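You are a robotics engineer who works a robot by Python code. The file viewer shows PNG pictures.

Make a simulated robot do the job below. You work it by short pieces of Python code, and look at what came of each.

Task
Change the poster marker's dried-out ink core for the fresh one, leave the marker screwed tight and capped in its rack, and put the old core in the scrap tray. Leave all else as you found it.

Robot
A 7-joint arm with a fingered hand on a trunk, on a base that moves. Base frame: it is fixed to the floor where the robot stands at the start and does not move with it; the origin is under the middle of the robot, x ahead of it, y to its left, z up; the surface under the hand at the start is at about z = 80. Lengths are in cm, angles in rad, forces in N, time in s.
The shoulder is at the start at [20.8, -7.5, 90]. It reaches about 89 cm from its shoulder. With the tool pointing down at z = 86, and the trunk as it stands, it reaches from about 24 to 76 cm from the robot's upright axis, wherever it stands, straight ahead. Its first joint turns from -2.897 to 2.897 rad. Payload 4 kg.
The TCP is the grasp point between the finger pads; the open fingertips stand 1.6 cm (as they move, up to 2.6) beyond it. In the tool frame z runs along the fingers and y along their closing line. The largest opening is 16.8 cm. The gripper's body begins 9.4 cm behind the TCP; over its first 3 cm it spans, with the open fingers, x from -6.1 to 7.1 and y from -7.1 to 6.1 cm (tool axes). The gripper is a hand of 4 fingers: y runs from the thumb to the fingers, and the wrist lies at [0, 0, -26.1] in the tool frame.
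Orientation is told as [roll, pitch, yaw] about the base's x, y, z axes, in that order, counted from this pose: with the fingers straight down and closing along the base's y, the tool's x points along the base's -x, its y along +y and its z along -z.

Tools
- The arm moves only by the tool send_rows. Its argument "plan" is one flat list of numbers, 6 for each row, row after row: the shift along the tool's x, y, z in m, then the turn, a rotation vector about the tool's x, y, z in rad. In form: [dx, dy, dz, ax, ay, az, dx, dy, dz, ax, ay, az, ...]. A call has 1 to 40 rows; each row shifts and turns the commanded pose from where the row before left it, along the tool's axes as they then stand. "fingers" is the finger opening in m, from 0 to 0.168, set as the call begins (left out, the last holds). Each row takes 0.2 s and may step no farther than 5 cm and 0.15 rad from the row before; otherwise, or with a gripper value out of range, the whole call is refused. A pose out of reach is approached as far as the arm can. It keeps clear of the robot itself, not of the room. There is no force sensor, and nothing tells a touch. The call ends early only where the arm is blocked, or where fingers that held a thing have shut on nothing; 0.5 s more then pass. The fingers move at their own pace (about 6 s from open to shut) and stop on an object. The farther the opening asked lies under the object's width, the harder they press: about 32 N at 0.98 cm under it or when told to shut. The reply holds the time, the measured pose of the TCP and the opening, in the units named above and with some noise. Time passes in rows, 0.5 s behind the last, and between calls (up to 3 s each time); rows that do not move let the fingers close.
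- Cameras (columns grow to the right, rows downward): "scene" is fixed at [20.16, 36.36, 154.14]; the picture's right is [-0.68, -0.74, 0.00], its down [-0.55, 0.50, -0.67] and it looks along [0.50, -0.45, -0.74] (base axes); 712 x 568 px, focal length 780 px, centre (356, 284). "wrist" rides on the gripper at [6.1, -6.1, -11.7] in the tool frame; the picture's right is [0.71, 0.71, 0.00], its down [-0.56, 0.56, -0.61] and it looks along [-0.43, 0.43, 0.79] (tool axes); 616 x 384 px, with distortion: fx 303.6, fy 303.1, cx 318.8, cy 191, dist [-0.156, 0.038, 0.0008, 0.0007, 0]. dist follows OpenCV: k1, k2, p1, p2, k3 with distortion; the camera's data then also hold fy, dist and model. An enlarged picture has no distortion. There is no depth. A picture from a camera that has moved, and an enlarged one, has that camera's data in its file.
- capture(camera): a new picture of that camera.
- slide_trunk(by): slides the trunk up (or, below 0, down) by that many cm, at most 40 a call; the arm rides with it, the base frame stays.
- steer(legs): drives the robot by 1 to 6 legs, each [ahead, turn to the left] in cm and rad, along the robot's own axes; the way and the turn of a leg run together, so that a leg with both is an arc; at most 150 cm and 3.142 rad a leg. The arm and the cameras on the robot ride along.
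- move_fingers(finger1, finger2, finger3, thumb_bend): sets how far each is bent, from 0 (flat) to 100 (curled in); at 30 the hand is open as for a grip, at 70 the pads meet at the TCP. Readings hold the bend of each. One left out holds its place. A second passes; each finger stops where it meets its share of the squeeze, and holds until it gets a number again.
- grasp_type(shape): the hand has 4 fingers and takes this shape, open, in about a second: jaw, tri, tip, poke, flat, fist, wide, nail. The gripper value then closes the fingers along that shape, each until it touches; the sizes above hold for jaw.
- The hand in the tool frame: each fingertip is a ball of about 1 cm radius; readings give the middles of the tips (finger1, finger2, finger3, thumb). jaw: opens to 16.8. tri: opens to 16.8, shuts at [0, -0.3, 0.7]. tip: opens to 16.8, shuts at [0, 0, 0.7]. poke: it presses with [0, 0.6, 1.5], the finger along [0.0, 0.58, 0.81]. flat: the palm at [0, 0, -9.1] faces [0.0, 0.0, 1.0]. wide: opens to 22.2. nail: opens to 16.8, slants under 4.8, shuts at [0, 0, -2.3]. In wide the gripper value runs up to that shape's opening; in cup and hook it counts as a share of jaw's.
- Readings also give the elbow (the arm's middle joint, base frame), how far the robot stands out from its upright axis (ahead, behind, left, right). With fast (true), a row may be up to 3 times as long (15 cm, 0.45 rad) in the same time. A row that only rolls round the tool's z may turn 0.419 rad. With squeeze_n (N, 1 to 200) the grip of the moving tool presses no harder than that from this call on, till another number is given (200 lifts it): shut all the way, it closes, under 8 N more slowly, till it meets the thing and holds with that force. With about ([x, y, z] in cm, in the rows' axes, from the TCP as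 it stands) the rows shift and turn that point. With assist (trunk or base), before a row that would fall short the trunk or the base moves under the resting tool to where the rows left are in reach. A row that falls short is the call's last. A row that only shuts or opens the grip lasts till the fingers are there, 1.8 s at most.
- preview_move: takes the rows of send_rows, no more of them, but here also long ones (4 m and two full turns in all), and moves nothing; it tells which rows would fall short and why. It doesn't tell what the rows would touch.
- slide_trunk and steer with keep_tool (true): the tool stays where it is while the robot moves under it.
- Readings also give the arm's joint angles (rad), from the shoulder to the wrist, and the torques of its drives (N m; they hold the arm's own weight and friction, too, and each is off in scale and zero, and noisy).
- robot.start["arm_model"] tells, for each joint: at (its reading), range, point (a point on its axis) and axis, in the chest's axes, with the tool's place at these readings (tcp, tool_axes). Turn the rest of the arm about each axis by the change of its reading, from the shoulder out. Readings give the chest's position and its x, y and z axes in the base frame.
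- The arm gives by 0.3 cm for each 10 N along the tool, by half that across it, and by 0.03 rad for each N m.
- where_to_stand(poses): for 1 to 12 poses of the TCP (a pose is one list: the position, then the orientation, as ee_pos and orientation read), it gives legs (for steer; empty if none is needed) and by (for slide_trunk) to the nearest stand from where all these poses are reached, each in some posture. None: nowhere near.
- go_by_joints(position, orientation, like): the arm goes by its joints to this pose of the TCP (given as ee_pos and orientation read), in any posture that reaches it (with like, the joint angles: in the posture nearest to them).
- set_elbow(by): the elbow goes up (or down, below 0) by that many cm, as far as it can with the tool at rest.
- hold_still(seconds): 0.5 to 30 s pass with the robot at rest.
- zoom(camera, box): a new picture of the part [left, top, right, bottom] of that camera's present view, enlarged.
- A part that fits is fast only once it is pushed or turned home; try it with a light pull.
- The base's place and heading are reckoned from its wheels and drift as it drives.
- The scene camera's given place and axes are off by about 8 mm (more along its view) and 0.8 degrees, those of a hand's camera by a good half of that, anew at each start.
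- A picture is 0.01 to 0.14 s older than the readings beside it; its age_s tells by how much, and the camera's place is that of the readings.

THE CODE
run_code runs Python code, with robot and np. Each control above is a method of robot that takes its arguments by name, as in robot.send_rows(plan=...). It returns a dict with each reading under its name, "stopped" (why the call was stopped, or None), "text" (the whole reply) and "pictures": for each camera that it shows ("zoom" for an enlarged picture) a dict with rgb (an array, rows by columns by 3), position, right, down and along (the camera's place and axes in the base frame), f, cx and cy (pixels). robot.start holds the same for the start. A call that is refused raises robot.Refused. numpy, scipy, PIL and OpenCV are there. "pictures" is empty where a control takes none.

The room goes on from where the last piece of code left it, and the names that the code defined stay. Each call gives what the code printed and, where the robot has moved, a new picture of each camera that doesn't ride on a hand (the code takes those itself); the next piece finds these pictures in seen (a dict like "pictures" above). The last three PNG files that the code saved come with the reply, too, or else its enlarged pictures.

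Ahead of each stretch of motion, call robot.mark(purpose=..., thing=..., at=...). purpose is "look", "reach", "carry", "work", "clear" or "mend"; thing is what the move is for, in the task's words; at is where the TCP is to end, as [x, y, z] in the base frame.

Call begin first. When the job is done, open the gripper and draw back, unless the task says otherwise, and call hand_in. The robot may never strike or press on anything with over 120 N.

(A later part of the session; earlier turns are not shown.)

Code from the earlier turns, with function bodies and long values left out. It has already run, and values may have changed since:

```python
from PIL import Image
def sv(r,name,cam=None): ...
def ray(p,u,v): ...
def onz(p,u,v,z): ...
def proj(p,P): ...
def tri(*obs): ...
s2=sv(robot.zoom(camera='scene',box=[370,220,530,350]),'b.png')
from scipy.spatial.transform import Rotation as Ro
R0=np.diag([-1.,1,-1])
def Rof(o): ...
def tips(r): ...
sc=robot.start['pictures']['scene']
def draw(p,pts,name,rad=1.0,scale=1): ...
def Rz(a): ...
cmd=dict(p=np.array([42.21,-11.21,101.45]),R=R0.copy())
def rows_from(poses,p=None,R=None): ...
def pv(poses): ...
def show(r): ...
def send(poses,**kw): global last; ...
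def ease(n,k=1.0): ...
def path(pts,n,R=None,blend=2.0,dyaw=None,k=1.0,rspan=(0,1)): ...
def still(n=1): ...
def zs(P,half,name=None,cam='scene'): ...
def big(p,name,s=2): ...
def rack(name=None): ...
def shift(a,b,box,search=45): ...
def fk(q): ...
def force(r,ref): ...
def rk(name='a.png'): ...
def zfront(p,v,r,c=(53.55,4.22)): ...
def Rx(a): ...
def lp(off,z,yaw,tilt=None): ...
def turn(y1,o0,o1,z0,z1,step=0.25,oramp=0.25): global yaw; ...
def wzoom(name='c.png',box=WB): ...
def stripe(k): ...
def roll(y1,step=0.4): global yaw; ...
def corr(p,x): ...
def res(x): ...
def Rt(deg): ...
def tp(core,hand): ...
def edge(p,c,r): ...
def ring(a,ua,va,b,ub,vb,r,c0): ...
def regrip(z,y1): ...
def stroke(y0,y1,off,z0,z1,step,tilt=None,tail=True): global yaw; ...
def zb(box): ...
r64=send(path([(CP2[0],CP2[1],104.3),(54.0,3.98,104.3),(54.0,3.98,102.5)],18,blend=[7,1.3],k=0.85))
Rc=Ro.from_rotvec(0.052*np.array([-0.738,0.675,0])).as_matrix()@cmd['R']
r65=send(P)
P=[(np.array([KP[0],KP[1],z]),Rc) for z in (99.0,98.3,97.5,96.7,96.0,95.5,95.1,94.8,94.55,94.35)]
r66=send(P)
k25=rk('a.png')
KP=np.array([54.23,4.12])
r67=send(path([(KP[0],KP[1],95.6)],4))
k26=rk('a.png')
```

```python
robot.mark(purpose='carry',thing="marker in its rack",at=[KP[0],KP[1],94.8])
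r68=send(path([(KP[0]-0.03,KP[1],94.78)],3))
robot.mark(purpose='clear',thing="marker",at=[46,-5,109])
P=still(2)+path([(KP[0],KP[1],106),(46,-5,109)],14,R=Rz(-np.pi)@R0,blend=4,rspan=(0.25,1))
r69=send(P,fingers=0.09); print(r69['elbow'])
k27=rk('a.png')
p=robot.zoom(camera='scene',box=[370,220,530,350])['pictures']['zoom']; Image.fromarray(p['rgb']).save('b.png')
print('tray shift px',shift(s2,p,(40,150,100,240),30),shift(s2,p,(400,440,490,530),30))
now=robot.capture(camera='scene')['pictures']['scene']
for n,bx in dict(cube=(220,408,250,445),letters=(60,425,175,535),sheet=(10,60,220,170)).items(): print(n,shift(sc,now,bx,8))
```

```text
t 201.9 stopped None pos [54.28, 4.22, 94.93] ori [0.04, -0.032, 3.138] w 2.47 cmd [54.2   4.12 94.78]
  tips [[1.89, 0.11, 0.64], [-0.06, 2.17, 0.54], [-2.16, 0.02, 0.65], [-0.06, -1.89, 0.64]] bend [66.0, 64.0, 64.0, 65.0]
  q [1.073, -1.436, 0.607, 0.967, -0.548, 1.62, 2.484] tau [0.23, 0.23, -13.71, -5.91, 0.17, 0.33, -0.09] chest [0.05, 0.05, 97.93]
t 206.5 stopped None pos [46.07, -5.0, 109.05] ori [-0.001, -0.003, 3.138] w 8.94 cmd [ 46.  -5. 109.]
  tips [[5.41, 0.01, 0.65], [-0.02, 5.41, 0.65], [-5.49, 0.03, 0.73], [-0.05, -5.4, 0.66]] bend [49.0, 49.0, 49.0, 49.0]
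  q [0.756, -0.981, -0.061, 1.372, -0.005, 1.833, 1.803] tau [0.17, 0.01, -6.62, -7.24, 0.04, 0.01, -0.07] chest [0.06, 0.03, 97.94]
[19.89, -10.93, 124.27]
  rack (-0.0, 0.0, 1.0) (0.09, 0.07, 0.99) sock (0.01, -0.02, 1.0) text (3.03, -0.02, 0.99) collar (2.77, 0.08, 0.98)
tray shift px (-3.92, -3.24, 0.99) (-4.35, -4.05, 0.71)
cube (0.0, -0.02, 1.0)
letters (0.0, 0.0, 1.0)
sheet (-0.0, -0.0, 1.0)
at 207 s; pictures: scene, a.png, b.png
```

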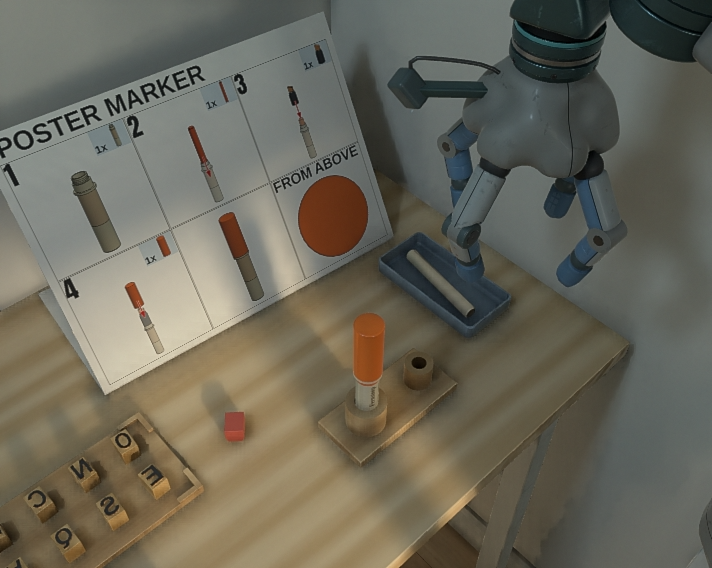

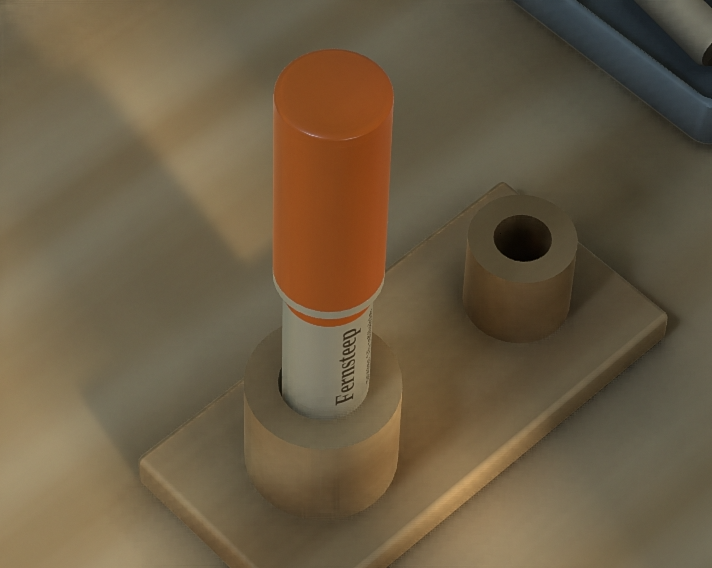

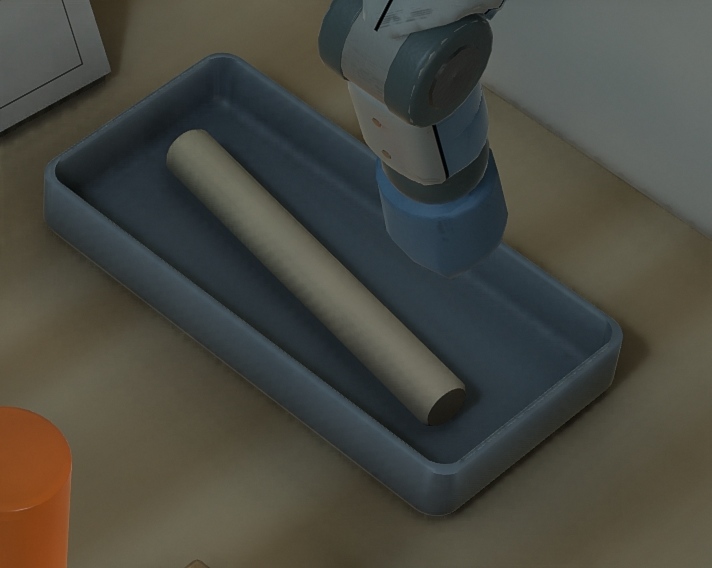

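Request:
hand_in()

```text
Handed in.
```

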